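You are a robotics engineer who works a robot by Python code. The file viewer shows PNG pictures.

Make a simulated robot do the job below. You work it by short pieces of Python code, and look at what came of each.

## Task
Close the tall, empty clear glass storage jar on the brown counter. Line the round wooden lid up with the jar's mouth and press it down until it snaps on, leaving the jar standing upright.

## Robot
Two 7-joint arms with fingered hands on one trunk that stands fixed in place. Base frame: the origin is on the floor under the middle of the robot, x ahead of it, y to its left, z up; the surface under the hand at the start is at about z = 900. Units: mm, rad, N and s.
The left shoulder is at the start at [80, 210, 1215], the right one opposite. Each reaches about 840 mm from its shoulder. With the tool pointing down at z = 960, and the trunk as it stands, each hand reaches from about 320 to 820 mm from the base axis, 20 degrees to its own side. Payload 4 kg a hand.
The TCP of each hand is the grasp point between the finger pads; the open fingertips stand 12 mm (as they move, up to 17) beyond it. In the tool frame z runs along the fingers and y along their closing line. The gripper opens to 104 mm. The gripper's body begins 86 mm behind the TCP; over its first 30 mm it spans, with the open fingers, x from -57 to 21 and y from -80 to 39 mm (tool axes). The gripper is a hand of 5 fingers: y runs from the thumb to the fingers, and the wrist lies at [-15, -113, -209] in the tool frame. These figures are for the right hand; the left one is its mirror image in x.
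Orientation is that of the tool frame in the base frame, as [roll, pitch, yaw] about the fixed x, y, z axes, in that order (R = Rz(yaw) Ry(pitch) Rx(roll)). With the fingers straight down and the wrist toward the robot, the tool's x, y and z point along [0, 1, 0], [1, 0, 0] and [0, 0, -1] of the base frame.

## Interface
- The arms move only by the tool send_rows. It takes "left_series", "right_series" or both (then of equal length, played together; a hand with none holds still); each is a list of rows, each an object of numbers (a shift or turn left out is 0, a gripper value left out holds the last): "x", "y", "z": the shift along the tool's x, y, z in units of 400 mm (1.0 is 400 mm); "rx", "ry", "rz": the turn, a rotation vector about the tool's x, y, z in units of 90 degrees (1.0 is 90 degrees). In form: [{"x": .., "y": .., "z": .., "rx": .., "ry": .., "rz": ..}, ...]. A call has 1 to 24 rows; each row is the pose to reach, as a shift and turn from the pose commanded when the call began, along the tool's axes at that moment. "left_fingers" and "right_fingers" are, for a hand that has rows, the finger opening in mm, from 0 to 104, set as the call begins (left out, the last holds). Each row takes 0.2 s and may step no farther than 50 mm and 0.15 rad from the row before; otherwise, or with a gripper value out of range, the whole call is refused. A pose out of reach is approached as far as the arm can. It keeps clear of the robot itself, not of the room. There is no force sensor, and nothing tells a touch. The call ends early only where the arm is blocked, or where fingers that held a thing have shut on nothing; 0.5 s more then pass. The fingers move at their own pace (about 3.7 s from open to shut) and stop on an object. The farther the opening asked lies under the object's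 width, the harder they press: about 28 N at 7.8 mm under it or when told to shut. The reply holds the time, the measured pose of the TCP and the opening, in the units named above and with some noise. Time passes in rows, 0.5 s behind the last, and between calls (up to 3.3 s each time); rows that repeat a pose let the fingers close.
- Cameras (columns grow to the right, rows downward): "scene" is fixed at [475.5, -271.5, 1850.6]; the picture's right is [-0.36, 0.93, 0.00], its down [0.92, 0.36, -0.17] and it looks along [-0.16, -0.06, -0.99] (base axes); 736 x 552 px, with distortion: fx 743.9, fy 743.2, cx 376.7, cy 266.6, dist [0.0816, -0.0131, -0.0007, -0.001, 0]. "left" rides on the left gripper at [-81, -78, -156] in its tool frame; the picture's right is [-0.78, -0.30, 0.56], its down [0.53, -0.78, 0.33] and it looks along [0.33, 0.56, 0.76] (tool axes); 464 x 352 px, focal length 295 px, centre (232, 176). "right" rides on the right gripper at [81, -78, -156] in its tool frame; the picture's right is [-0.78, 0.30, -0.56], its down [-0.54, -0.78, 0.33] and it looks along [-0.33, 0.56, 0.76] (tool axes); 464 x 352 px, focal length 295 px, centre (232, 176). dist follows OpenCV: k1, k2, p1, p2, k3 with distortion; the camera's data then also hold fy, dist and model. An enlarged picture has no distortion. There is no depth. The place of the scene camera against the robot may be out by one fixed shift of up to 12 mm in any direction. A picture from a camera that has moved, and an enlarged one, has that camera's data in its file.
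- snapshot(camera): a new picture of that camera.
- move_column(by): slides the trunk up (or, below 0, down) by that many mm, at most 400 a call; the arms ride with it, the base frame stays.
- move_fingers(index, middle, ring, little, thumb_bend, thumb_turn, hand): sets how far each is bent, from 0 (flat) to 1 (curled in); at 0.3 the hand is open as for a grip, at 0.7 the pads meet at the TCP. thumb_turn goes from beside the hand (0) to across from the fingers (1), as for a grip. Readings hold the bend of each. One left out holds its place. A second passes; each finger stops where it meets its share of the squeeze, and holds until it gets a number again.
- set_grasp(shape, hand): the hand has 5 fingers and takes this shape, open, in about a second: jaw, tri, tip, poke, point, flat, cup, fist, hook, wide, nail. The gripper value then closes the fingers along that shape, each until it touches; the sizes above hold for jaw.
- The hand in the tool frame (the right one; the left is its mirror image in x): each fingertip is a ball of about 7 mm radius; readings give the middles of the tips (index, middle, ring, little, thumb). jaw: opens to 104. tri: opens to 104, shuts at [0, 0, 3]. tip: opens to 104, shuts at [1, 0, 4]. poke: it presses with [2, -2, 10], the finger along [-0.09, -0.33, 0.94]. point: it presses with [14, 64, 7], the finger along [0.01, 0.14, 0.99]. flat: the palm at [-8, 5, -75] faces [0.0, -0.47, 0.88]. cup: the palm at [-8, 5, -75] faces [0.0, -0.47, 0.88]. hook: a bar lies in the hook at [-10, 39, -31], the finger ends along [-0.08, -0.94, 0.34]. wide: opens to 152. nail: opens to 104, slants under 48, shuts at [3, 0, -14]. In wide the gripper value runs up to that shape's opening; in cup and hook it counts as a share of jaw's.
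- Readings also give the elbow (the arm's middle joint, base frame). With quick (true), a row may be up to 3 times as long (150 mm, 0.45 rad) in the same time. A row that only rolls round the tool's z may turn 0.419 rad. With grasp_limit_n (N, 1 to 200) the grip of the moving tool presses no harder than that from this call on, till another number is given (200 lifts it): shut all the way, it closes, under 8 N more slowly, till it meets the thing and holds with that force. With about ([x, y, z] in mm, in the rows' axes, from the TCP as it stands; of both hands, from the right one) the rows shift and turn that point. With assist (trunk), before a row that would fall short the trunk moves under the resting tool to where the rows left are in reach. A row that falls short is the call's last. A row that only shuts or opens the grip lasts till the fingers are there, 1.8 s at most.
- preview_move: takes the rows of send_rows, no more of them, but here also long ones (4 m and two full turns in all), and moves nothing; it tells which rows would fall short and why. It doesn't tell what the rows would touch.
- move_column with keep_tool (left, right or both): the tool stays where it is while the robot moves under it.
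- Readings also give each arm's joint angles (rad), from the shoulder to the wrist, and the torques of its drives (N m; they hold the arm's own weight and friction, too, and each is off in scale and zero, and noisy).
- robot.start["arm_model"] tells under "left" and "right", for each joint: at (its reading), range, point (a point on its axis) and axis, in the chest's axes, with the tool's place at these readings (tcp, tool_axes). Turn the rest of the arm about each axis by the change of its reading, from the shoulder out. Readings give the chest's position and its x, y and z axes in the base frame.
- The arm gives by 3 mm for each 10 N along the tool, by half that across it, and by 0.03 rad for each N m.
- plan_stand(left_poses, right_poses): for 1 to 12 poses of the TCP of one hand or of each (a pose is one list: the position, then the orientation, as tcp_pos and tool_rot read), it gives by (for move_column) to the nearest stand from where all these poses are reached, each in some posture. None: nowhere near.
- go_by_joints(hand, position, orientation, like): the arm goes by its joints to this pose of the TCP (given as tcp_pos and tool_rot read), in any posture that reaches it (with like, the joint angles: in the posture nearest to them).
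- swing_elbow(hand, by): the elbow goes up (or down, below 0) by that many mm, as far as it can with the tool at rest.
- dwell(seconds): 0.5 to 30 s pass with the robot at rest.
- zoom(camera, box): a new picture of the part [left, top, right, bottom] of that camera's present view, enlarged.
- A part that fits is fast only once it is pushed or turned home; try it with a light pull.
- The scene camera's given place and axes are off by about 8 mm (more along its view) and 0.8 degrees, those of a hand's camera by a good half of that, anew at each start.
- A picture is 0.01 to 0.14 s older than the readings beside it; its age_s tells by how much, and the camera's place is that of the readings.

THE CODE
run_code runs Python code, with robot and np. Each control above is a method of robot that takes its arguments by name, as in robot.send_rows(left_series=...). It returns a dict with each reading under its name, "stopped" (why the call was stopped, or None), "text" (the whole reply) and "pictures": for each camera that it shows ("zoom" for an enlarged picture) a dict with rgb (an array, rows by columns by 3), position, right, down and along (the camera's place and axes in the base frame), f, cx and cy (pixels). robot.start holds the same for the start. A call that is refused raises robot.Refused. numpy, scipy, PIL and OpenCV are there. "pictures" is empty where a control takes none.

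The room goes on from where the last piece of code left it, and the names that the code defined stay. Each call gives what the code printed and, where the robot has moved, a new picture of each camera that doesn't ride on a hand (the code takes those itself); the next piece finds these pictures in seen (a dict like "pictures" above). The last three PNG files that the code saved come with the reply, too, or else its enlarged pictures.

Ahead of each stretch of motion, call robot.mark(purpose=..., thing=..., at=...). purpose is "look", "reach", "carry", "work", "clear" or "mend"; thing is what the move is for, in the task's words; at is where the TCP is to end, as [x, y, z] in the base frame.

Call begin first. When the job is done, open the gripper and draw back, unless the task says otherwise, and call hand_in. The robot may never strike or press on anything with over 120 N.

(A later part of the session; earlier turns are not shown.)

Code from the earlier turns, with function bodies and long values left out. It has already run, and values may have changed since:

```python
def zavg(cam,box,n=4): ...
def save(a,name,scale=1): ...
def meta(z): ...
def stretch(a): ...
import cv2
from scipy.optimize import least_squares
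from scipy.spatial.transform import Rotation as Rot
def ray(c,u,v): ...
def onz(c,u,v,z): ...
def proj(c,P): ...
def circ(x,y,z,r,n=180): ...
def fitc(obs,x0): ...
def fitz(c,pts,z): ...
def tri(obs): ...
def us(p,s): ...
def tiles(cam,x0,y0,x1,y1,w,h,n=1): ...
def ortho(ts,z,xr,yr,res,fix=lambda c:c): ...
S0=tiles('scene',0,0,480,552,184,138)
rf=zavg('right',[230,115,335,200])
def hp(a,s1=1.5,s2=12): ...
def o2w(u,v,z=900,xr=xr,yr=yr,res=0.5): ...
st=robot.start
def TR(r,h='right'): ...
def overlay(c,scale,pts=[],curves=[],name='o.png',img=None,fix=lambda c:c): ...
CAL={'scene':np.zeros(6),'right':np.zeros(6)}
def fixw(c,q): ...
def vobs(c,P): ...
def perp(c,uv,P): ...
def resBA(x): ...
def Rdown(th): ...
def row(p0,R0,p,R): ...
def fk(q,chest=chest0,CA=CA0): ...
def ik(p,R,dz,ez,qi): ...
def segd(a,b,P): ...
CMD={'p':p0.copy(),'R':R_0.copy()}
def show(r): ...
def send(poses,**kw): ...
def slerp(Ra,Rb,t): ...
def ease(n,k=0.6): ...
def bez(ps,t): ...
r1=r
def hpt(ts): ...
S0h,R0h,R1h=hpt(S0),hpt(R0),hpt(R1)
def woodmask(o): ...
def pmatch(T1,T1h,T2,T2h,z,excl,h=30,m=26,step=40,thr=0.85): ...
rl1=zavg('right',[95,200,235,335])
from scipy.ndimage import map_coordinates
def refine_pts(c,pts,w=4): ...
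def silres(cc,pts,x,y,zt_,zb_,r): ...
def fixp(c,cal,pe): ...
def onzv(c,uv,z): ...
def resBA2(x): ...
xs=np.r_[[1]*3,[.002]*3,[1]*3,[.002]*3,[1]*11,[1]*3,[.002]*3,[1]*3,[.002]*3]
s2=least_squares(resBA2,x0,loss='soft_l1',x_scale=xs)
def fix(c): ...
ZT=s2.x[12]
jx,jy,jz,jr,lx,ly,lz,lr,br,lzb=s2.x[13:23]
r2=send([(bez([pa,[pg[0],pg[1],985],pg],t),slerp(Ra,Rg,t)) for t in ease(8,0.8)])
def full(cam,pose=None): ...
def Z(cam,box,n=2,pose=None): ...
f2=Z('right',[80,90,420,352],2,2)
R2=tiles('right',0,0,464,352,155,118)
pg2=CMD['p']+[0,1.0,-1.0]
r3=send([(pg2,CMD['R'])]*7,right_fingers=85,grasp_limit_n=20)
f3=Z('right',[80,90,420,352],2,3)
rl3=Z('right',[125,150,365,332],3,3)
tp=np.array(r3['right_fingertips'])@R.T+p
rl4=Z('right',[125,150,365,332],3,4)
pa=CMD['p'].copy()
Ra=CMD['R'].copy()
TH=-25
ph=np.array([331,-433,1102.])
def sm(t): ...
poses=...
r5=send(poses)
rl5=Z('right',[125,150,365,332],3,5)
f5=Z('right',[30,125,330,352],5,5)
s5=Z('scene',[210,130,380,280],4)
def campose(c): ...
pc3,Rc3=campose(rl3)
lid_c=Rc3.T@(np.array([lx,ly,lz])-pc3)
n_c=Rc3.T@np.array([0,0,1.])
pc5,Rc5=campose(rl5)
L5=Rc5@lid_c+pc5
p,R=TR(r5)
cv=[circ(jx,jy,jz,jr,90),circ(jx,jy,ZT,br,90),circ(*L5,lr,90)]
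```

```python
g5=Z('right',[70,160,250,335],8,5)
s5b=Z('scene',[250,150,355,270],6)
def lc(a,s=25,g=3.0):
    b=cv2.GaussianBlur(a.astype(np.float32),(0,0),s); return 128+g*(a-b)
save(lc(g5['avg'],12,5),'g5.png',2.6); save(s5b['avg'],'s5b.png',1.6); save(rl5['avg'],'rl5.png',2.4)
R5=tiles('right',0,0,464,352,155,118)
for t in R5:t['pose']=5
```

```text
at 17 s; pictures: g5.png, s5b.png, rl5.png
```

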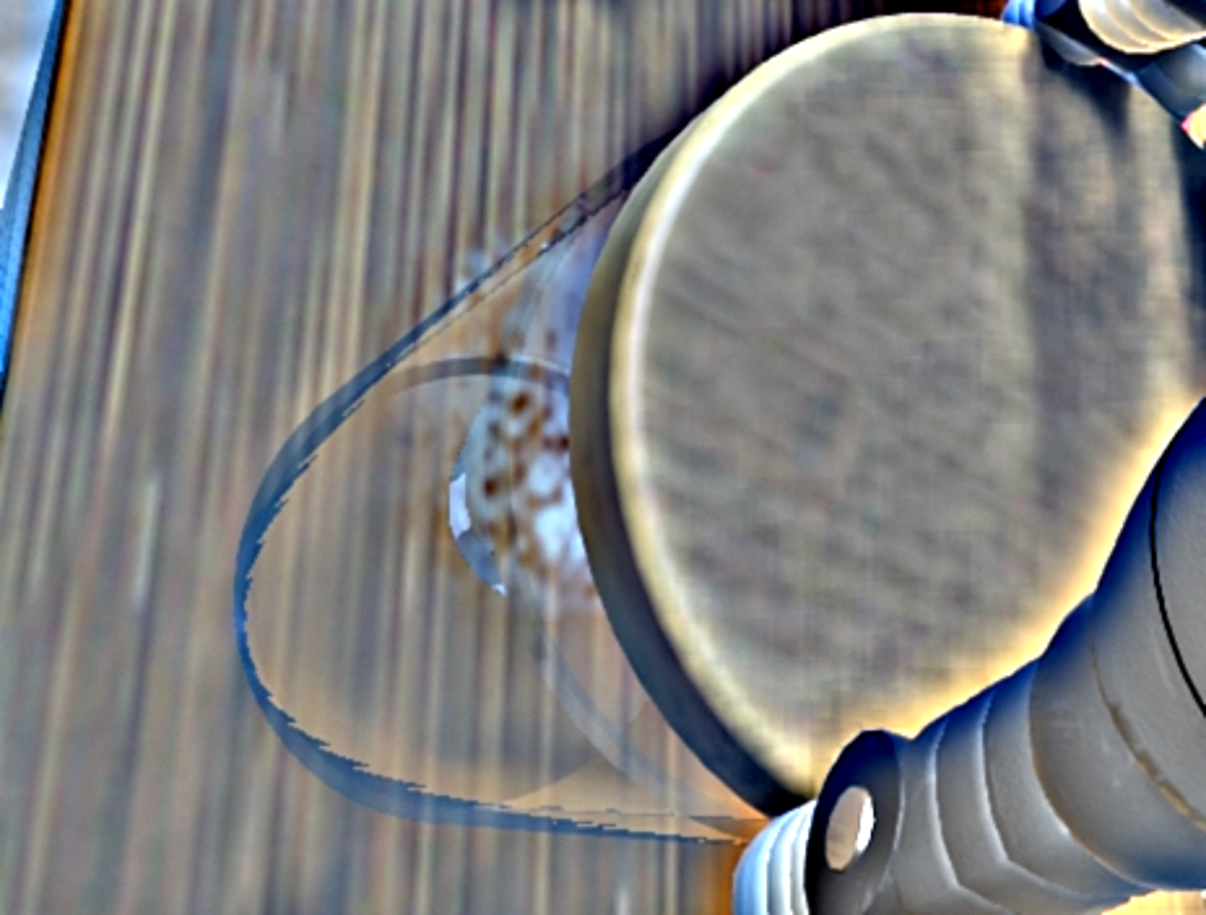

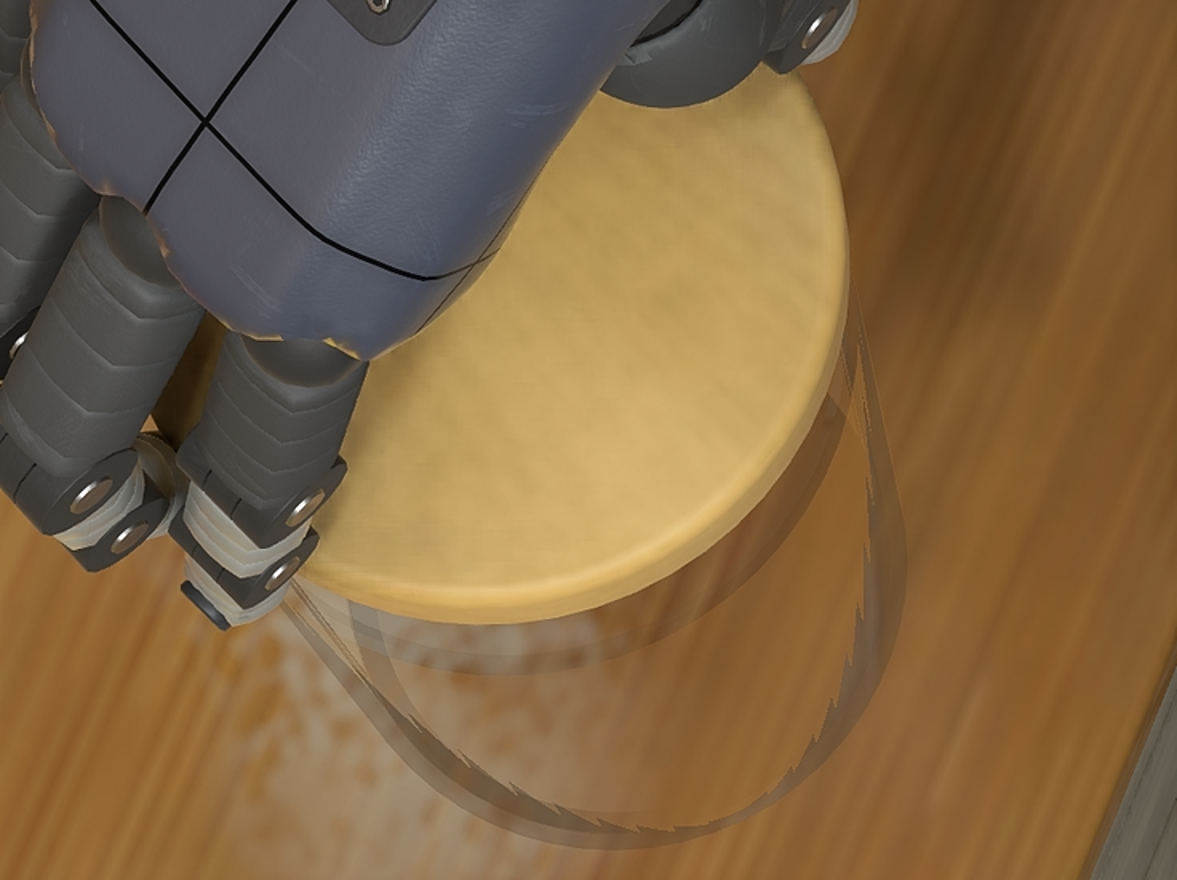

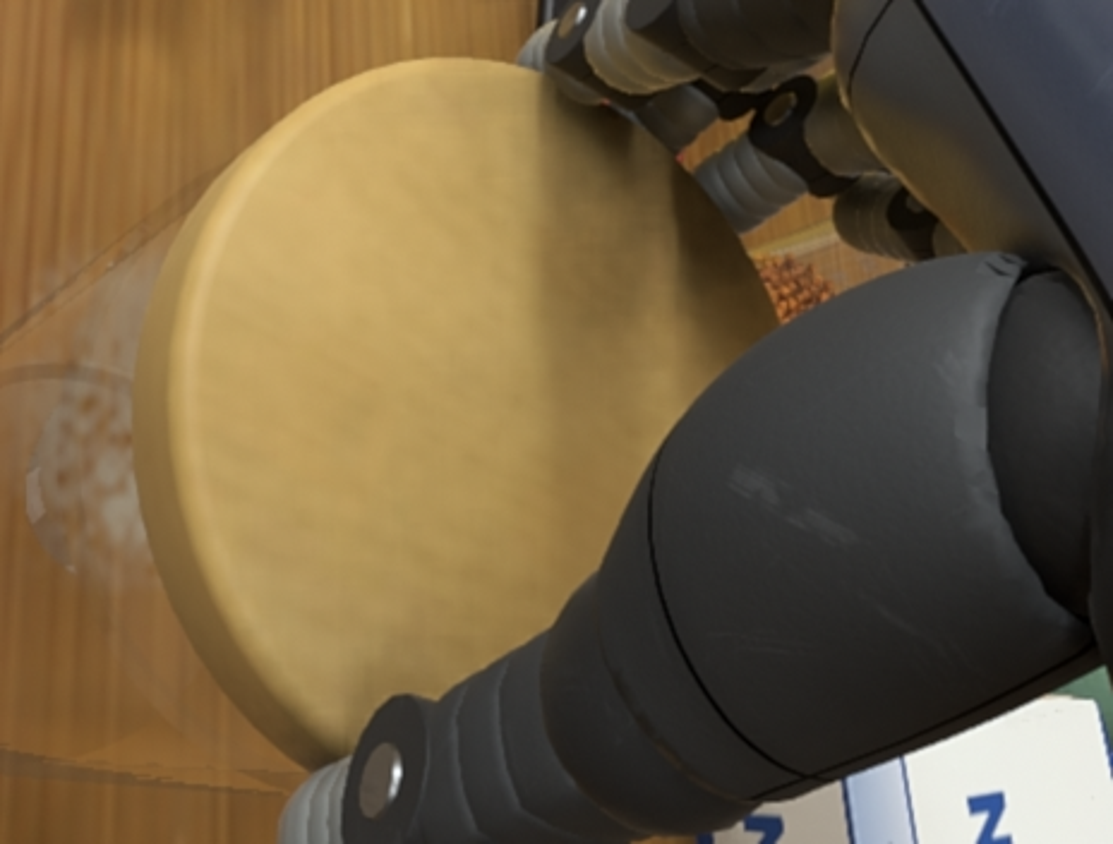

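```python
g_rim=us([(507,325),(520,285),(543,675),(575,725),(615,767),(660,800)],2.6)
g_sil=us([(640,150),(560,211),(480,277),(400,340),(740,843),(640,838),(500,828),(235,590),(280,450),(300,765),(400,817)],2.6)
s_rim5=us([(500,675),(400,662),(600,663),(700,619),(780,550),(830,468)],1.6)
s_sil5=us([(860,300),(880,385),(900,475),(907,560),(880,680),(800,790),(700,840),(620,849),(520,831),(430,776),(360,698),(290,617)],1.6)
l_s5=us([(800,78),(830,140),(849,250),(840,350),(800,448),(740,523),(660,582),(570,615),(490,624),(400,616),(320,588),(165,437)],1.6)
l_r5=us([(440,58),(510,65),(350,78),(280,122),(200,200),(150,300),(132,420),(150,545),(200,655),(290,757),(740,238),(775,313),(690,172)],2.4)
def refine2(c,pts,ctr,w=2):
    g=cv2.GaussianBlur(c['avg'].astype(np.float32),(0,0),0.7); out=[]
    for p in pts:
        n=(p-ctr)/np.linalg.norm(p-ctr); t=np.array([-n[1],n[0]]); s=np.arange(-w,w+.01,0.1)
        e=sum(np.gradient(np.mean([map_coordinates(g[...,ch],[p[1]+s*n[1]+k*t[1],p[0]+s*n[0]+k*t[0]],order=3) for k in(-2,0,2)],0))**2 for ch in range(3))
        out.append(p+n*s[np.argmax(e)])
    return np.array(out)
l_s5=refine2(s5b,l_s5,proj(fix(s5b),L5)[0]); l_r5=refine2(rl5,l_r5,proj(fix(rl5),L5)[0])
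pm5=pmatch(S0,S0h,R5,hpt(R5),ZT,[(478,-484,88)]); print(len(pm5))
pv5=(pm5[0][0][0][0],np.array([m[0][0][1] for m in pm5]),pm5[0][0][1][0],np.array([m[0][1][1] for m in pm5]),np.array([m[1] for m in pm5]))
free5=[[(s5b,us((285,576),1.6)),(rl5,us((571,20),2.4))],[(s5b,us((822,33),1.6)),(rl5,us((378,780),2.4))],[(s5b,us((308,509),1.6)),(f5,us((880,76),2.4))]]
def silv(cc,pts,x,y,zt_,zb_,r,tilt=(0,0)):
    Rt=Rot.from_rotvec([tilt[0],tilt[1],0]).as_matrix().T; C=np.array([x,y,zt_])
    c2=dict(cc); c2['position']=Rt@(cc['position']-C)
    for k in('right','down','along'):c2[k]=Rt@cc[k]
    a=onzv(c2,pts,0)[:,:2];b=onzv(c2,pts,zb_-zt_)[:,:2]
    t=np.clip((-a*(b-a)).sum(1)/((b-a)**2).sum(1),0,1); return np.linalg.norm(a+t[:,None]*(b-a),axis=1)-r
def resBA3(x,ts=0.01):
    cal={'scene':x[:6],'right':x[6:12]}; pe={5:x[35:41]}; F=lambda c:fixp(c,cal,pe)
    zt=x[12]; jx,jy,jz,jr,lx,ly,lz,lr,br,lzb=x[13:23]; ax,ay,az,t1,t2,wr,wz=x[41:48]
    o=[x[35:38]/1.0,x[38:41]/0.002,[t1/ts,t2/ts]]
    for ob in free5:
        ob2=[(F(c),uv) for c,uv in ob]; P,_=tri(ob2)
        for c,uv in ob2:o.append(perp(c,uv,P)/0.3)
    for c,pts in[(s5b,l_s5),(rl5,l_r5)]: o.append(silv(F(c),pts,ax,ay,az,az-(lz-lzb),lr,(t1,t2))/0.2)
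    for c,pts in[(s5b,s_sil5),(g5,g_sil)]: o.append(silv(F(c),pts,jx,jy,jz,zt+wz,wr)/0.4)
    for c,pts in[(s5b,s_rim5),(g5,g_rim)]:
        P=onzv(F(c),pts,jz); o.append((np.hypot(P[:,0]-jx,P[:,1]-jy)-jr)/0.4)
    return np.concatenate(o+[resBA2(x[:35])])
x0=np.r_[s2.x,np.zeros(6),L5,0,0,49.5,3]
xs3=np.r_[xs,[1]*3,[.002]*3,1,1,1,.01,.01,1,1]
for ts in(0.05,0.008):
    s3=least_squares(resBA3,x0,loss='soft_l1',x_scale=xs3,args=(ts,))
    x=s3.x; print('cal',x[:12],'\nzt,jar,lid',x[12:23],'\npe5',x[35:41],'\nlid',x[41:48],'offset',x[41:44]-x[13:16])
print(np.round(s3.fun[:85],1))
CAL['scene']=x[:6];CAL['right']=x[6:12]; PE={0:x[23:29],1:x[29:35],5:x[35:41]}
ZT=x[12]; jx,jy,jz,jr,lx,ly,lz,lr,br,lzb=x[13:23]; L5=x[41:44]
cv=[circ(jx,jy,jz,jr,90),circ(jx,jy,ZT+x[47],x[46],90),circ(*L5,lr,90),circ(L5[0],L5[1],L5[2]-lz+lzb,lr,90)]
overlay(g5,2.6,curves=cv,name='o1.png',fix=fix,img=lc(g5['avg'],12,5)); overlay(s5b,1.6,curves=cv,name='o2.png',fix=fix)
```

```text
49
cal [-3.093  1.777 21.978 -0.015 -0.007 -0.008  1.524 -0.912  5.687  0.004 -0.001  0.007] 
zt,jar,lid [ 903.538  330.842 -432.722 1068.072   49.656  480.008 -482.427  926.527   49.784   48.446  913.994] 
pe5 [-0.129  0.795  0.218 -0.001 -0.001  0.   ] 
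lid [ 329.137 -433.486 1108.157   -0.012    0.013   49.459    2.406] offset [-1.705 -0.765 40.085]
cal [-3.109  1.68  21.925 -0.016 -0.007 -0.008  1.516 -0.916  5.67   0.004 -0.001  0.007] 
zt,jar,lid [ 903.528  330.853 -432.679 1068.1     49.655  480.03  -482.4    926.519   49.787   48.446  913.98 ] 
pe5 [-0.122  0.795  0.242 -0.001 -0.001  0.   ] 
lid [ 329.081 -433.499 1108.053   -0.008    0.006   49.463    2.327] offset [-1.772 -0.82  39.953]
[-0.1  0.8  0.2 -0.4 -0.5  0.1 -1.   0.7 -0.1 -0.5 -0.4 -0.2 -0.  -0.8 -0.4 -0.6  0.  -0.2 -0.2 -0.1 -2.8  0.2 -0.   0.3 -0.1  0.1 -0.3 -0.4 -0.7 -0.3 -0.2
  0.3 -0.1 -0.6  0.   1.   0.6  0.4  0.2  0.3 -0.  -0.7  0.   0.5 -0.2 -0.1  0.5  0.8 -1.6 -1.9  1.1  1.   0.  -0.2 -0.7  0.1  1.5 -0.4  0.  -0.3  0.3 -0.6
  0.1  0.2 -1.1  0.3  0.3 -0.3  0.   1.2  0.1  0.2  0.4 -0.2 -0.8  0.1 -0.3  0.3  0.2 -0.2 -0.3  0.2  2.4 -1.6 -0.7]
at 17 s; pictures: o1.png, o2.png
```

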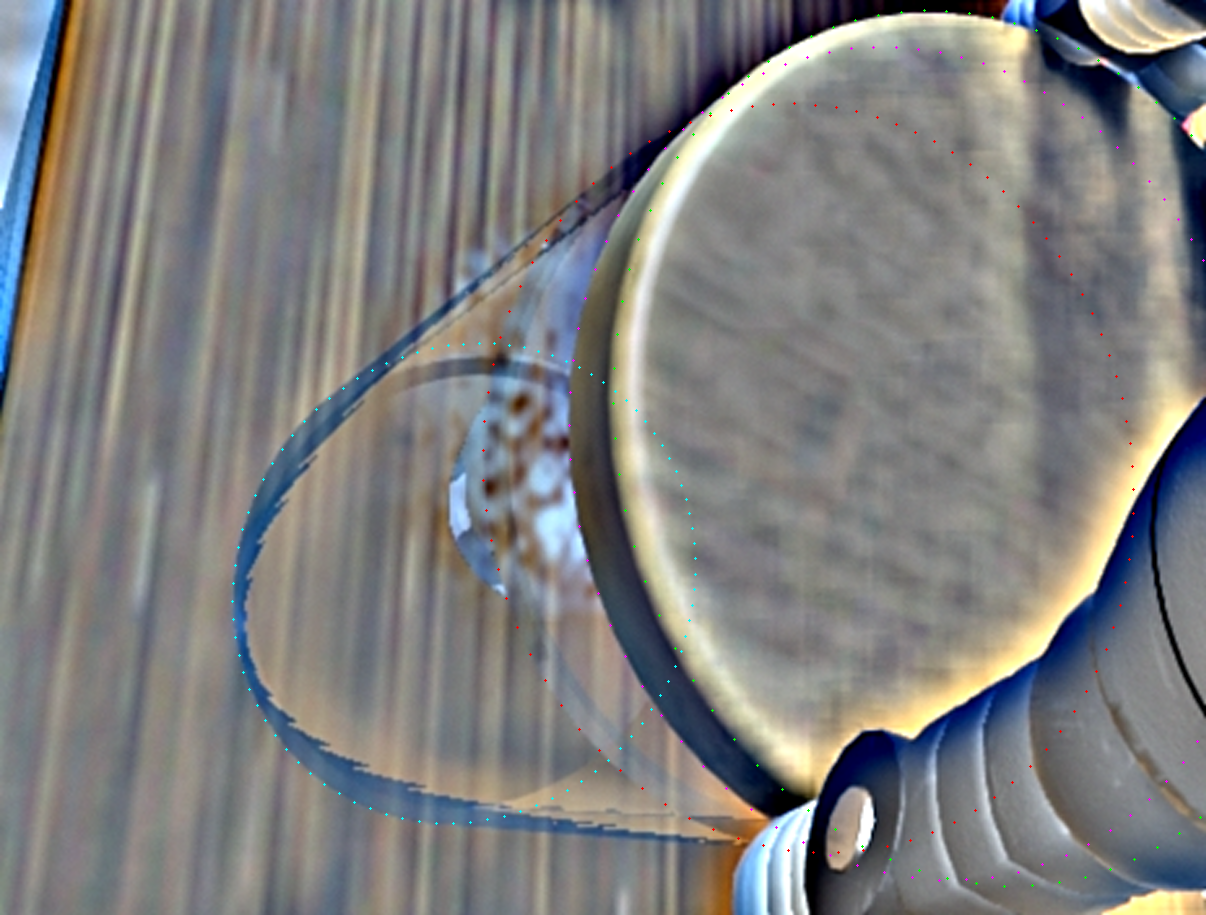

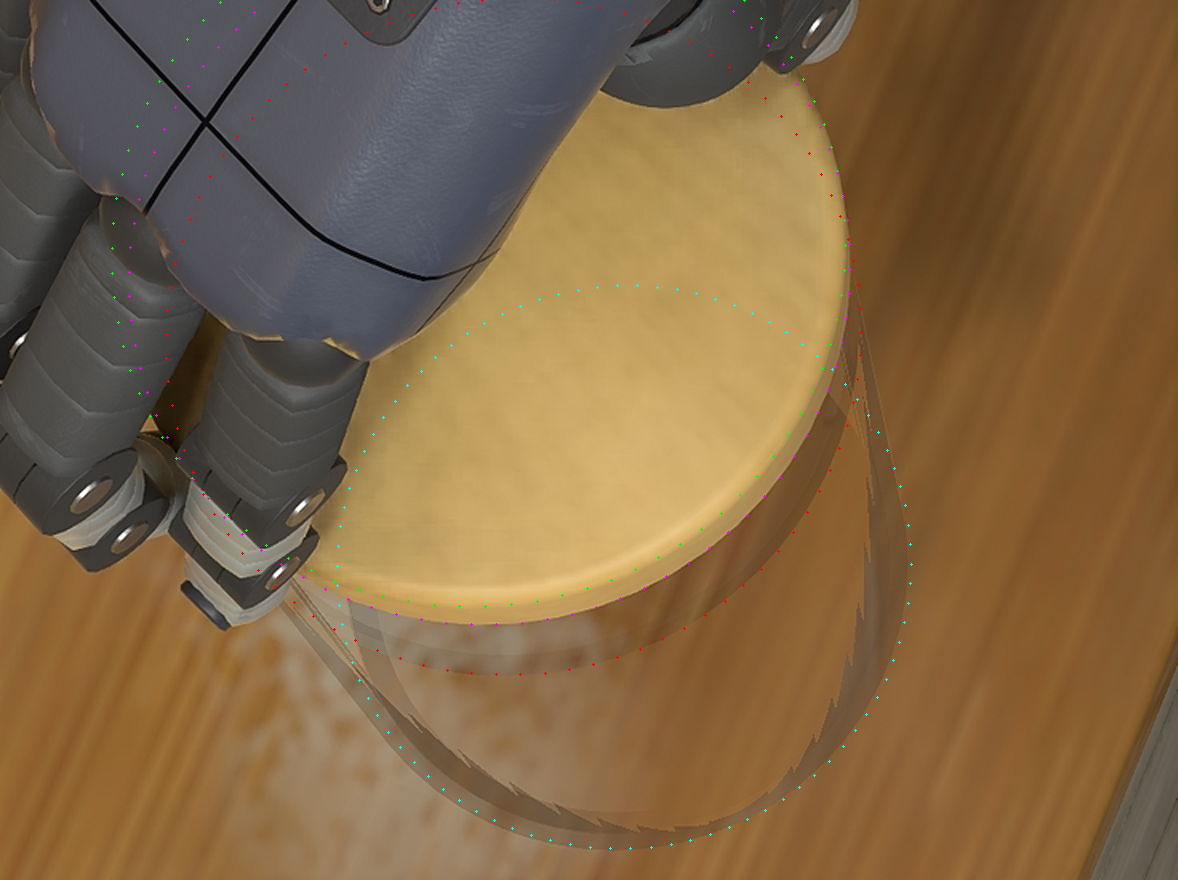

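```python
def edge_track(c,pts,ctr,w):
    return refine2(c,pts,ctr,w)
def measure(pose,guess,hand=True,ws=8,wh=5):
    sb=Z('scene',[250,150,355,270],4); out={'s':sb}
    sh=proj(fix(sb),guess)[0]-proj(fix(s5b),L5)[0]
    ls=edge_track(sb,l_s5[:-1]+sh,proj(fix(sb),guess)[0],ws)
    obs=[(sb,ls)]
    if hand:
        rb=Z('right',[125,150,365,332],3,pose); out['r']=rb
        lr_=edge_track(rb,l_r5,l_r5.mean(0),wh); obs.append((rb,lr_))
        out['g']=Z('right',[70,160,250,335],6,pose)
        print('in-hand shift px',np.round(np.linalg.norm(lr_-l_r5.mean(0),axis=1)-np.linalg.norm(l_r5-l_r5.mean(0),axis=1),1))
    def rs(q): return np.concatenate([silv(fix(c),pts,q[0],q[1],q[2],q[2]-(lz-lzb),lr,q[3:5])/0.2 for c,pts in obs]+[q[3:5]/0.015])
    s=least_squares(rs,np.r_[guess,0,0],loss='soft_l1',x_scale=[1,1,1,.01,.01])
    print('lid-jar',s.x[:3]-[jx,jy,jz],'tilt',s.x[3:],'res',np.round(s.fun,1)); out['L']=s.x; out['obs']=obs
    return out
def draw(m):
    L=m['L'];cv=[circ(jx,jy,jz,jr,90),circ(jx,jy,ZT+2.3,49.46,90),circ(*L[:3],lr,90),circ(L[0],L[1],L[2]-lz+lzb,lr,90)]
    overlay(m['s'],1.6,curves=cv,name='o2.png',fix=fix)
    if 'g' in m: overlay(m['g'],2.6,curves=cv,name='o1.png',fix=fix,img=lc(m['g']['avg'],12,5))
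robot.mark(purpose='carry',thing='round wooden lid',at=[332,-431,1080])
pa=CMD['p'].copy()
r6=send([(pa+[1.75*min(1,1.6*t),0.8*min(1,1.6*t),-13*t],CMD['R']) for t in ease(4)])
PE[6]=PE[5]
m6=measure(6,L5+[1.75,0.8,-13],ws=12); draw(m6)
```

```text
t 18.6 stop None tcp [ 332.  -430.3 1090.2] rot [3.138, 0.0, 1.133] w 94.7 elbow [58.5, -245.1, 1095.2] chest [2.4, -0.9, 1395.6]
 q [1.775, 0.168, -0.915, 2.15, 0.365, -1.62, -0.251] tau [0.48, 3.81, 0.42, 3.65, 0.23, 0.8, 0.01]
 bend [0.34, 0.34, 0.38, 0.37, 0.34, 0.98] tips [[5.4, 53.6, 4.0], [-10.9, 53.3, 4.3], [-27.0, 50.1, 0.2], [-43.2, 50.9, -15.9], [0.0, -55.3, 2.8]]
 cmd [ 332.75 -432.2  1089.  ] err [-0.75  1.9   1.2 ] [-0.002 -0.003 -0.001]
in-hand shift px [-0.1  0.1  0.1  0.1 -0.  -0.   0.2 -0.2  0.   0.1  0.2 -0.5 -0.5]
lid-jar [-0.6   -1.258 25.883] tilt [-0.032  0.022] res [-0.   1.   1.9  2.5  1.9  2.   1.7  1.3  1.3  1.  19.5 -1.6 -0.4 -2.9 -3.2 -3.  -3.7 -3.1 -2.2 -0.5  1.1  1.6  0.2 -0.2 -2.1  1.5]
at 19 s; pictures: scene, o2.png, o1.png
```

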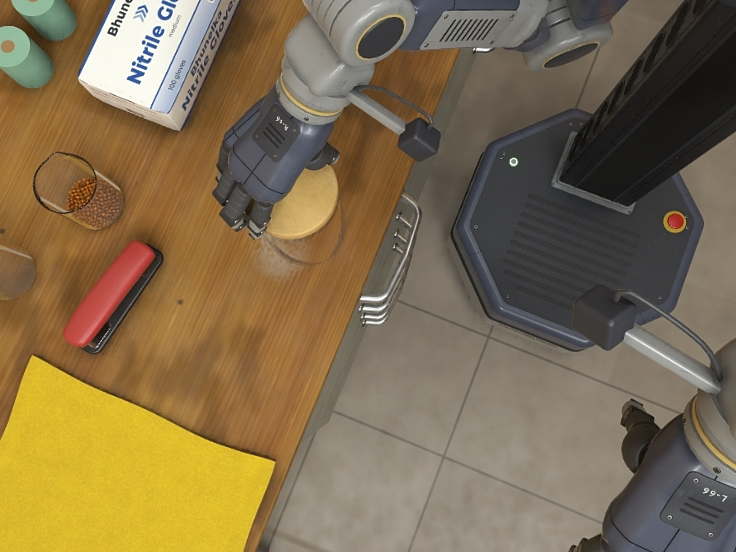

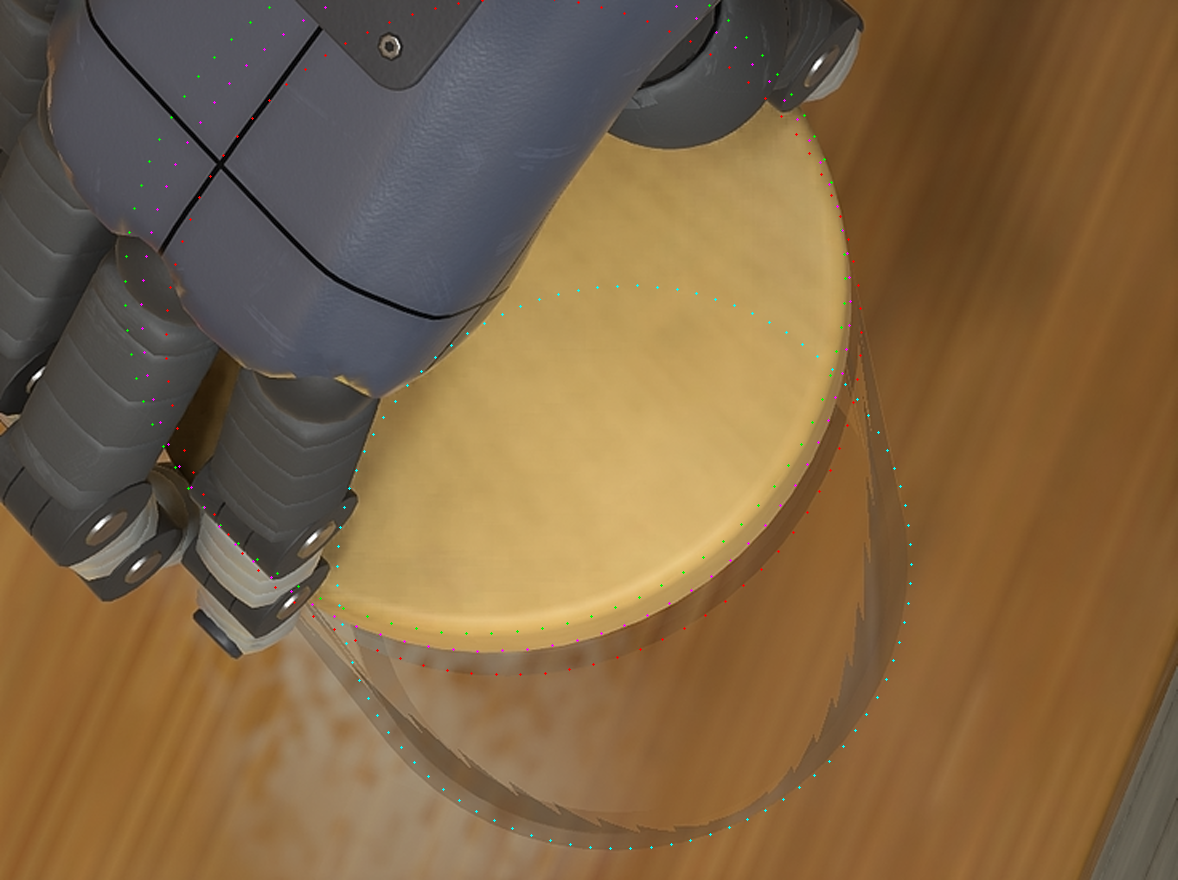

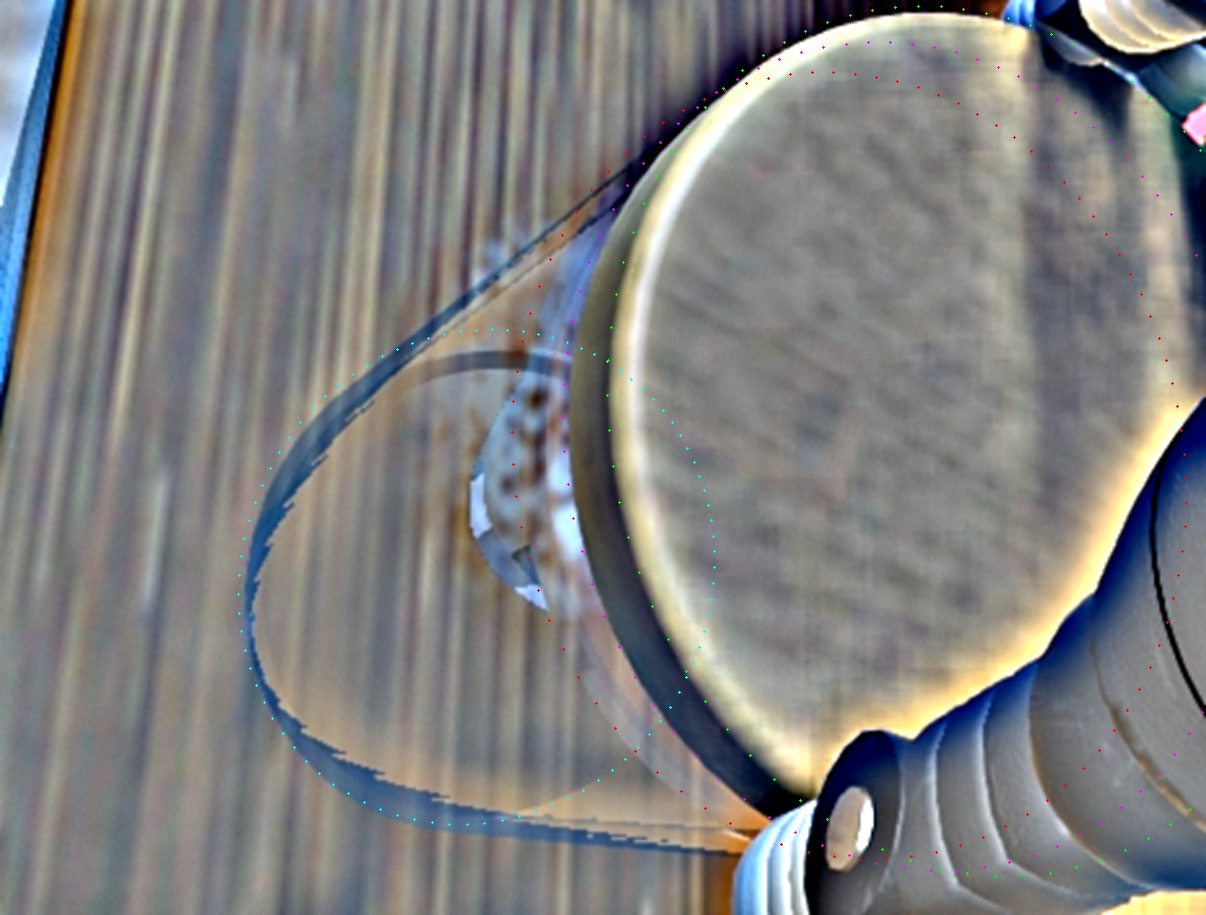

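```python
R5h=hpt(R5)
def reloc(pose):
    T=tiles('right',0,0,464,352,155,118)
    for t in T:t['pose']=pose
    PE[pose]=PE[5].copy()
    pm=pmatch(R5,R5h,T,hpt(T),ZT,[(jx,jy,75)],step=30,thr=0.9)
    c1=pm[0][0][0][0];c2=pm[0][0][1][0];u1=np.array([m[0][0][1] for m in pm]);u2=np.array([m[0][1][1] for m in pm]);sx=np.array([m[1] for m in pm])
    P1=onzv(fix(c1),u1,ZT)
    def rs(e):
        d=P1-onzv(fixp(c2,CAL,{pose:e}),u2,ZT); return np.r_[d[:,0]/sx,d[:,1]/0.1,e[:3]/1.5,(e[3:]-PE[5][3:])/0.002]
    s=least_squares(rs,PE[5],loss='soft_l1',x_scale=[1,1,1,.002,.002,.002]); PE[pose]=s.x
    print('reloc',len(pm),s.x,'rms',np.std(s.fun),'sd',np.sqrt(np.diag(np.linalg.inv(s.jac.T@s.jac))))
    pc5,Rc5=campose(rl5); pc,Rc=campose(T[0])
    Lr=Rc@Rc5.T@(L5-pc5)+pc
    print('rigid lid-jar',Lr-[jx,jy,jz],'drot',Rot.from_matrix(Rc@Rc5.T).as_rotvec()); return Lr
Lr=reloc(6)
m6=measure(6,Lr,ws=5); draw(m6)
```

```text
reloc 164 [-1.55  -4.139 -0.281 -0.008  0.001 -0.004] rms 16.015464892924264 sd [0.257 0.467 0.109 0.001 0.001 0.001]
rigid lid-jar [ 1.734  0.23  28.176] drot [-0.005  0.01  -0.001]
in-hand shift px [-0.2  0.1  0.1  0.1 -0.  -0.   0.2 -0.1 -0.1  0.2  0.2 -0.6 -0.5]
lid-jar [ 2.304  0.556 27.787] tilt [-0.024  0.027] res [ 3.   2.5 -0.5  6.   6.9  6.9  5.9  4.4  2.5  0.5  7.  -1.7 -0.6 -2.3 -2.  -2.2 -2.6 -2.2 -1.5 -0.7  0.3  1.7  0.  -0.3 -1.6  1.8]
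at 19 s; pictures: o2.png, o1.png
```

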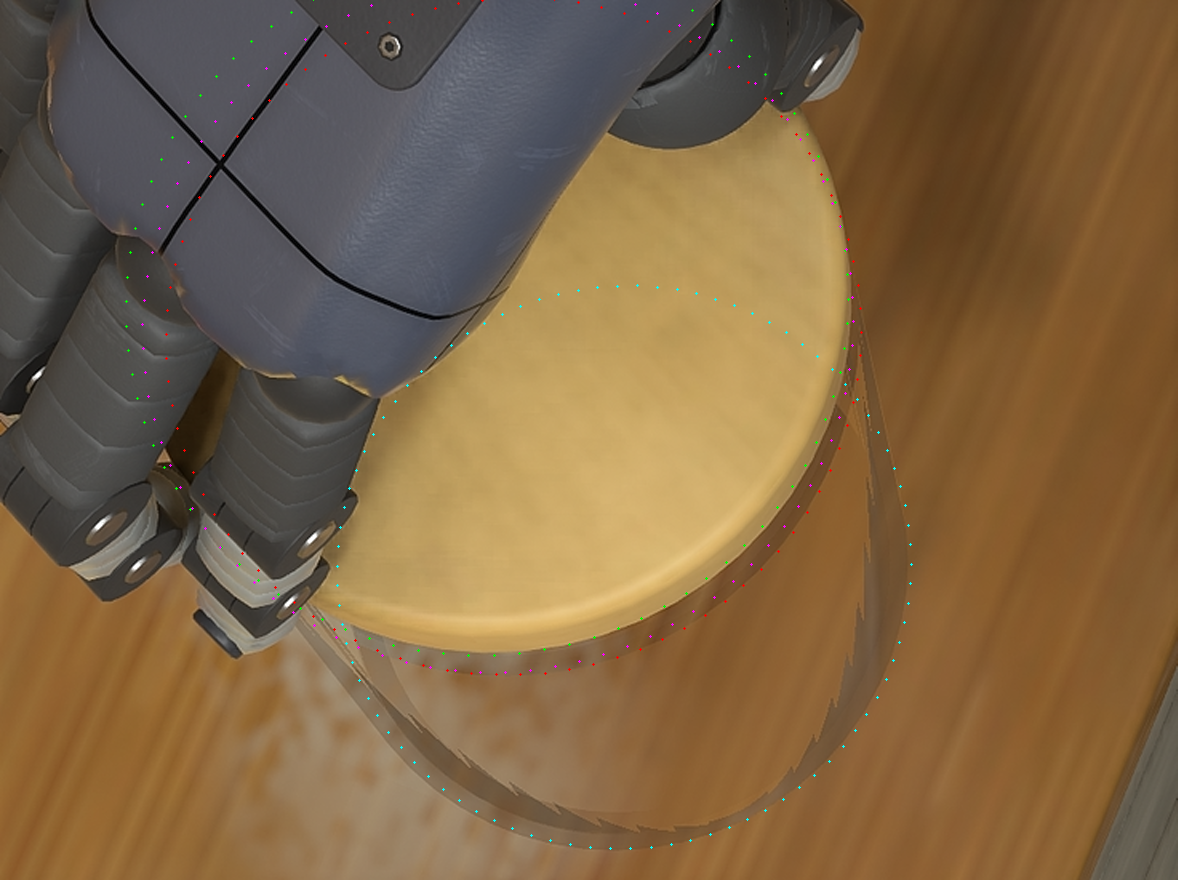

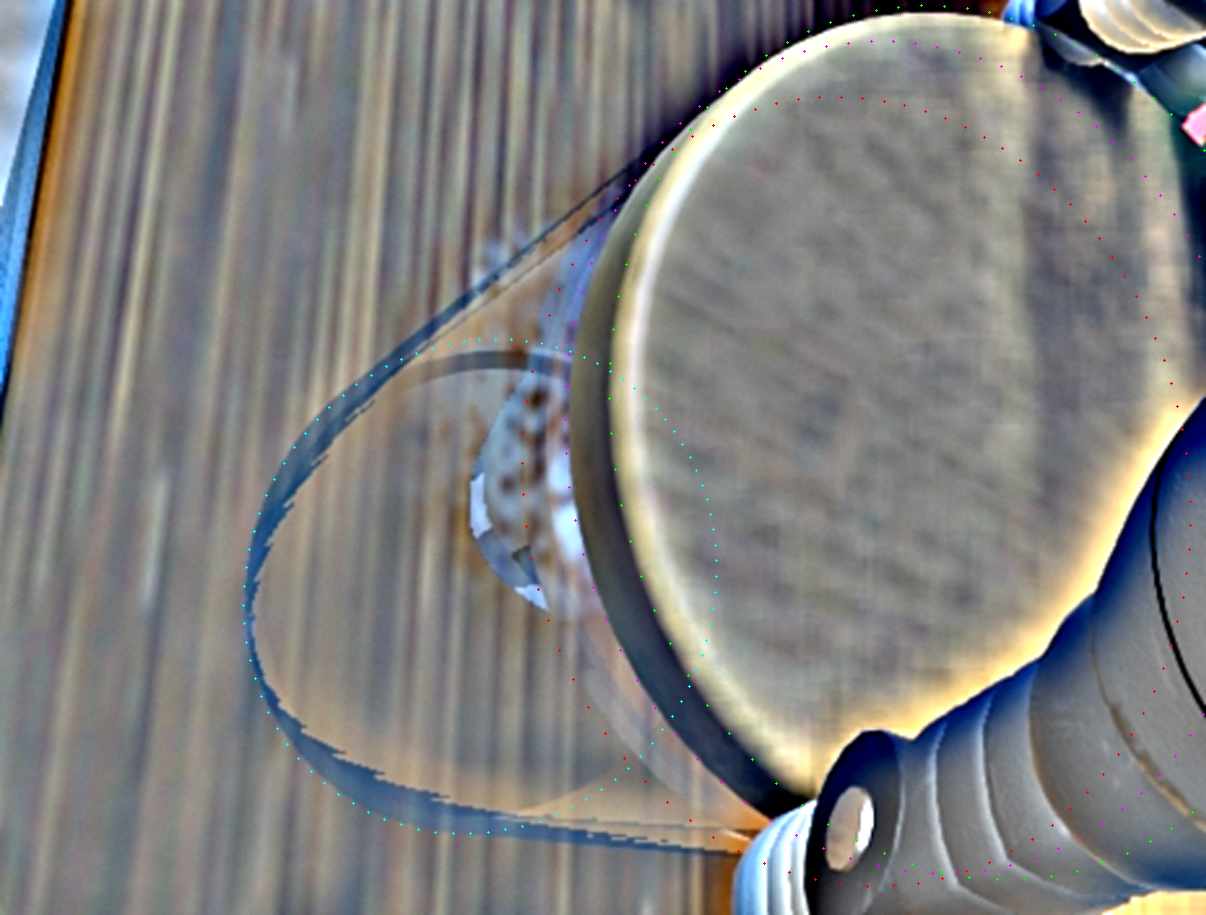

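```python
def scene_fit(sb,guess):
    g=np.array(guess,float)
    for w in(10,3):
        sh=proj(fix(sb),g)[0]-proj(fix(s5b),L5)[0]
        ls=edge_track(sb,l_s5[:-2]+sh,proj(fix(sb),g)[0],w)
        s=least_squares(lambda q:silv(fix(sb),ls,q[0],q[1],g[2],g[2]-(lz-lzb),lr,(-0.008,0.006))/0.2,g[:2],loss='soft_l1'); g[:2]=s.x
    print('scene lid-jar',g-[jx,jy,jz],np.round(s.fun,1)); return g
g6=scene_fit(m6['s'],L5+[1,0,-13.3])
def reloc(pose):
    T=tiles('right',0,0,464,352,155,118)
    for t in T:t['pose']=pose
    PE[pose]=PE[5].copy()
    sh=onz(fix(rl5),*proj(fix(rl5),L5)[0],ZT)
    pm=pmatch(R5,R5h,T,hpt(T),ZT,[(jx,jy,75),(sh[0],sh[1],145)],step=30,thr=0.9)
    c1=pm[0][0][0][0];c2=pm[0][0][1][0];u1=np.array([m[0][0][1] for m in pm]);u2=np.array([m[0][1][1] for m in pm]);sx=np.array([m[1] for m in pm])
    P1=onzv(fix(c1),u1,ZT)
    def rs(e):
        d=P1-onzv(fixp(c2,CAL,{pose:e}),u2,ZT); return np.r_[d[:,0]/sx,d[:,1]/0.1,e[:3]/1.5,(e[3:]-PE[5][3:])/0.002]
    s=least_squares(rs,PE[5],loss='soft_l1',x_scale=[1,1,1,.002,.002,.002]); PE[pose]=s.x
    print('reloc',len(pm),s.x,'rms',np.std(s.fun),'sd',np.sqrt(np.diag(np.linalg.inv(s.jac.T@s.jac))))
    pc5,Rc5=campose(rl5); pc,Rc=campose(T[0])
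    Lr=Rc@Rc5.T@(L5-pc5)+pc
    print('rigid lid-jar',Lr-[jx,jy,jz],'drot',Rot.from_matrix(Rc@Rc5.T).as_rotvec()); return Lr
Lr=reloc(6)
m6=measure(6,Lr,ws=5); draw(m6)
```

```text
scene lid-jar [-0.266 -0.647 26.653] [-2.3  0.5  0.2  0.4 -0.1  0.1 -0.2 -0.2 -0.3  0.3]
reloc 143 [-0.797 -0.534  0.287 -0.    -0.002  0.001] rms 0.5677328307360867 sd [0.174 0.316 0.084 0.001 0.    0.   ]
rigid lid-jar [-0.107 -0.655 26.781] drot [-0.001  0.001 -0.   ]
in-hand shift px [-0.1  0.1  0.1  0.1 -0.  -0.   0.3 -0.3 -0.2  0.2  0.2 -0.6 -0.5]
lid-jar [-0.16  -0.746 26.758] tilt [-0.006  0.007] res [-0.2  0.2 -0.1 -0.2 -0.6 -0.4 -0.7 -0.9 -1.3 -1.   4.4 -0.1 -0.1  0.5  1.6  0.9  0.7  0.9  0.2 -0.1 -0.5  1.2 -0.3 -0.9 -0.4  0.4]
at 19 s; pictures: o2.png, o1.png
```

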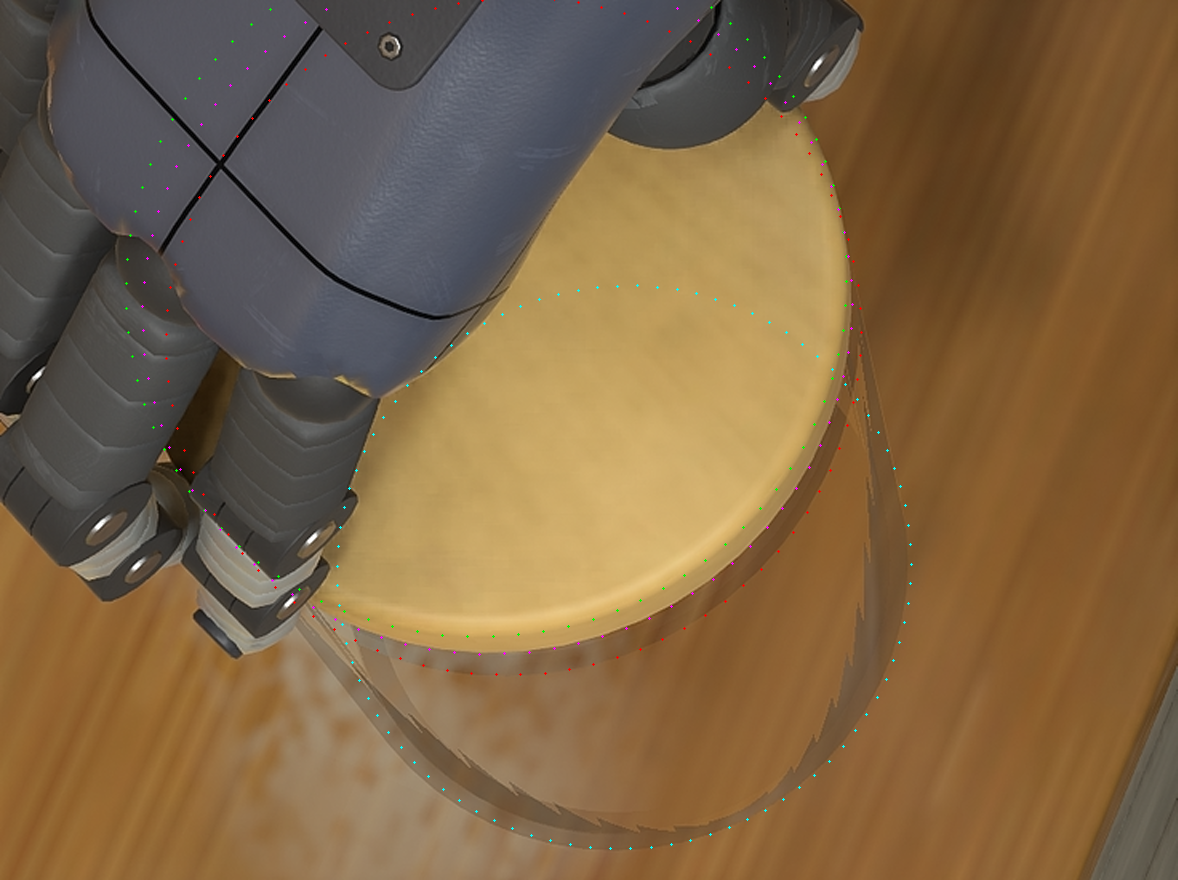

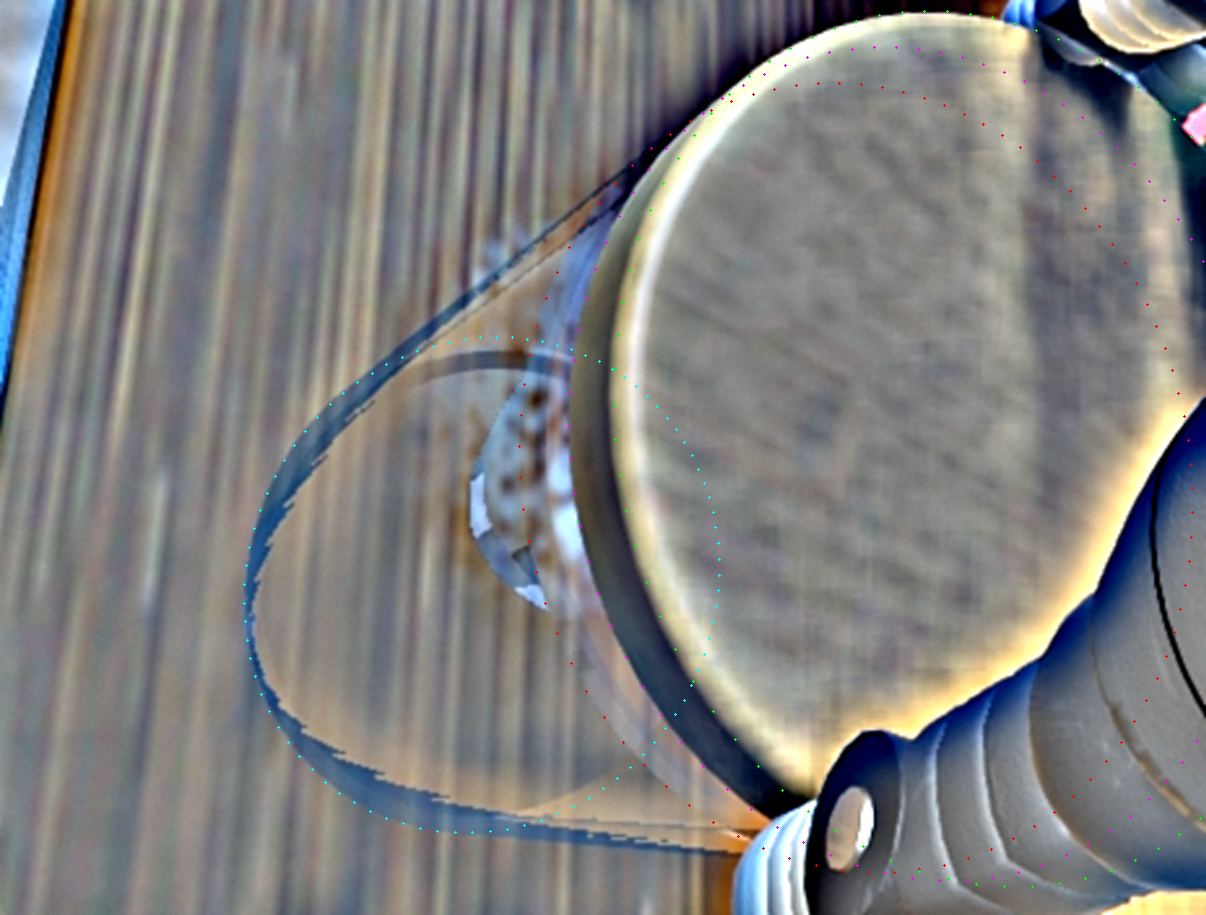

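```python
def force(r,ref):
    q=np.array(r['right_joint angles']);P,R,pts,axs=fk(q,np.array(r['chest position']))
    J=np.array([np.cross(a,P-p) for a,p in zip(axs,pts)])
    dt=np.array(r['right_joint torques'])-np.array(ref['right_joint torques'])
    return np.linalg.lstsq(J/1000,dt,rcond=None)[0]
robot.mark(purpose='work',thing='round wooden lid',at=[332,-430,1076])
pa=CMD['p'].copy()
r7=send([(pa+[0.15*min(1,4*t),0.7*min(1,4*t),-15*t],CMD['R']) for t in np.arange(1,7)/6])
print('F',force(r7,r6))
Lr=reloc(7); m7=measure(7,Lr,ws=7); draw(m7)
```

```text
t 20.1 stop None tcp [ 331.3 -429.8 1076.8] rot [3.136, 0.001, 1.133] w 94.6 elbow [64.8, -220.8, 1093.9] chest [2.3, -0.6, 1395.7]
 q [1.663, 0.087, -0.771, 2.135, 0.321, -1.583, -0.332] tau [0.27, 3.01, 0.42, 2.34, 0.1, 0.24, -0.12]
 bend [0.34, 0.34, 0.38, 0.37, 0.34, 0.98] tips [[5.4, 53.6, 4.0], [-10.9, 53.3, 4.3], [-29.0, 50.1, 0.5], [-43.2, 50.9, -15.9], [0.0, -55.3, 2.8]]
 cmd [ 332.9 -431.5 1074. ] err [-1.6  1.7  2.8] [-0.003 -0.005 -0.001]
F [-0.204  0.343 -3.903]
reloc 144 [-1.262 -0.857  0.901 -0.002 -0.     0.001] rms 0.401368536326932 sd [0.186 0.314 0.087 0.001 0.    0.   ]
rigid lid-jar [-0.32   0.044 13.648] drot [-0.004 -0.001 -0.001]
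in-hand shift px [ 1.1  1.1  0.8  0.4  0.6  0.6  0.4  1.2 -0.6  0.2 -0.2 -1.2 -0.6]
lid-jar [-0.075  0.227 13.598] tilt [-0.005  0.002] res [-1.8  1.   0.6  8.7  0.1  0.1 -0.5 -0.4 -0.4  0.6 15.4 -0.   0.1 -0.5 -0.1 -0.3 -0.1 -0.2  1.2 -0.9 -0.2  1.2 -0.  -1.  -0.3  0.1]
at 20 s; pictures: scene, o2.png, o1.png
```

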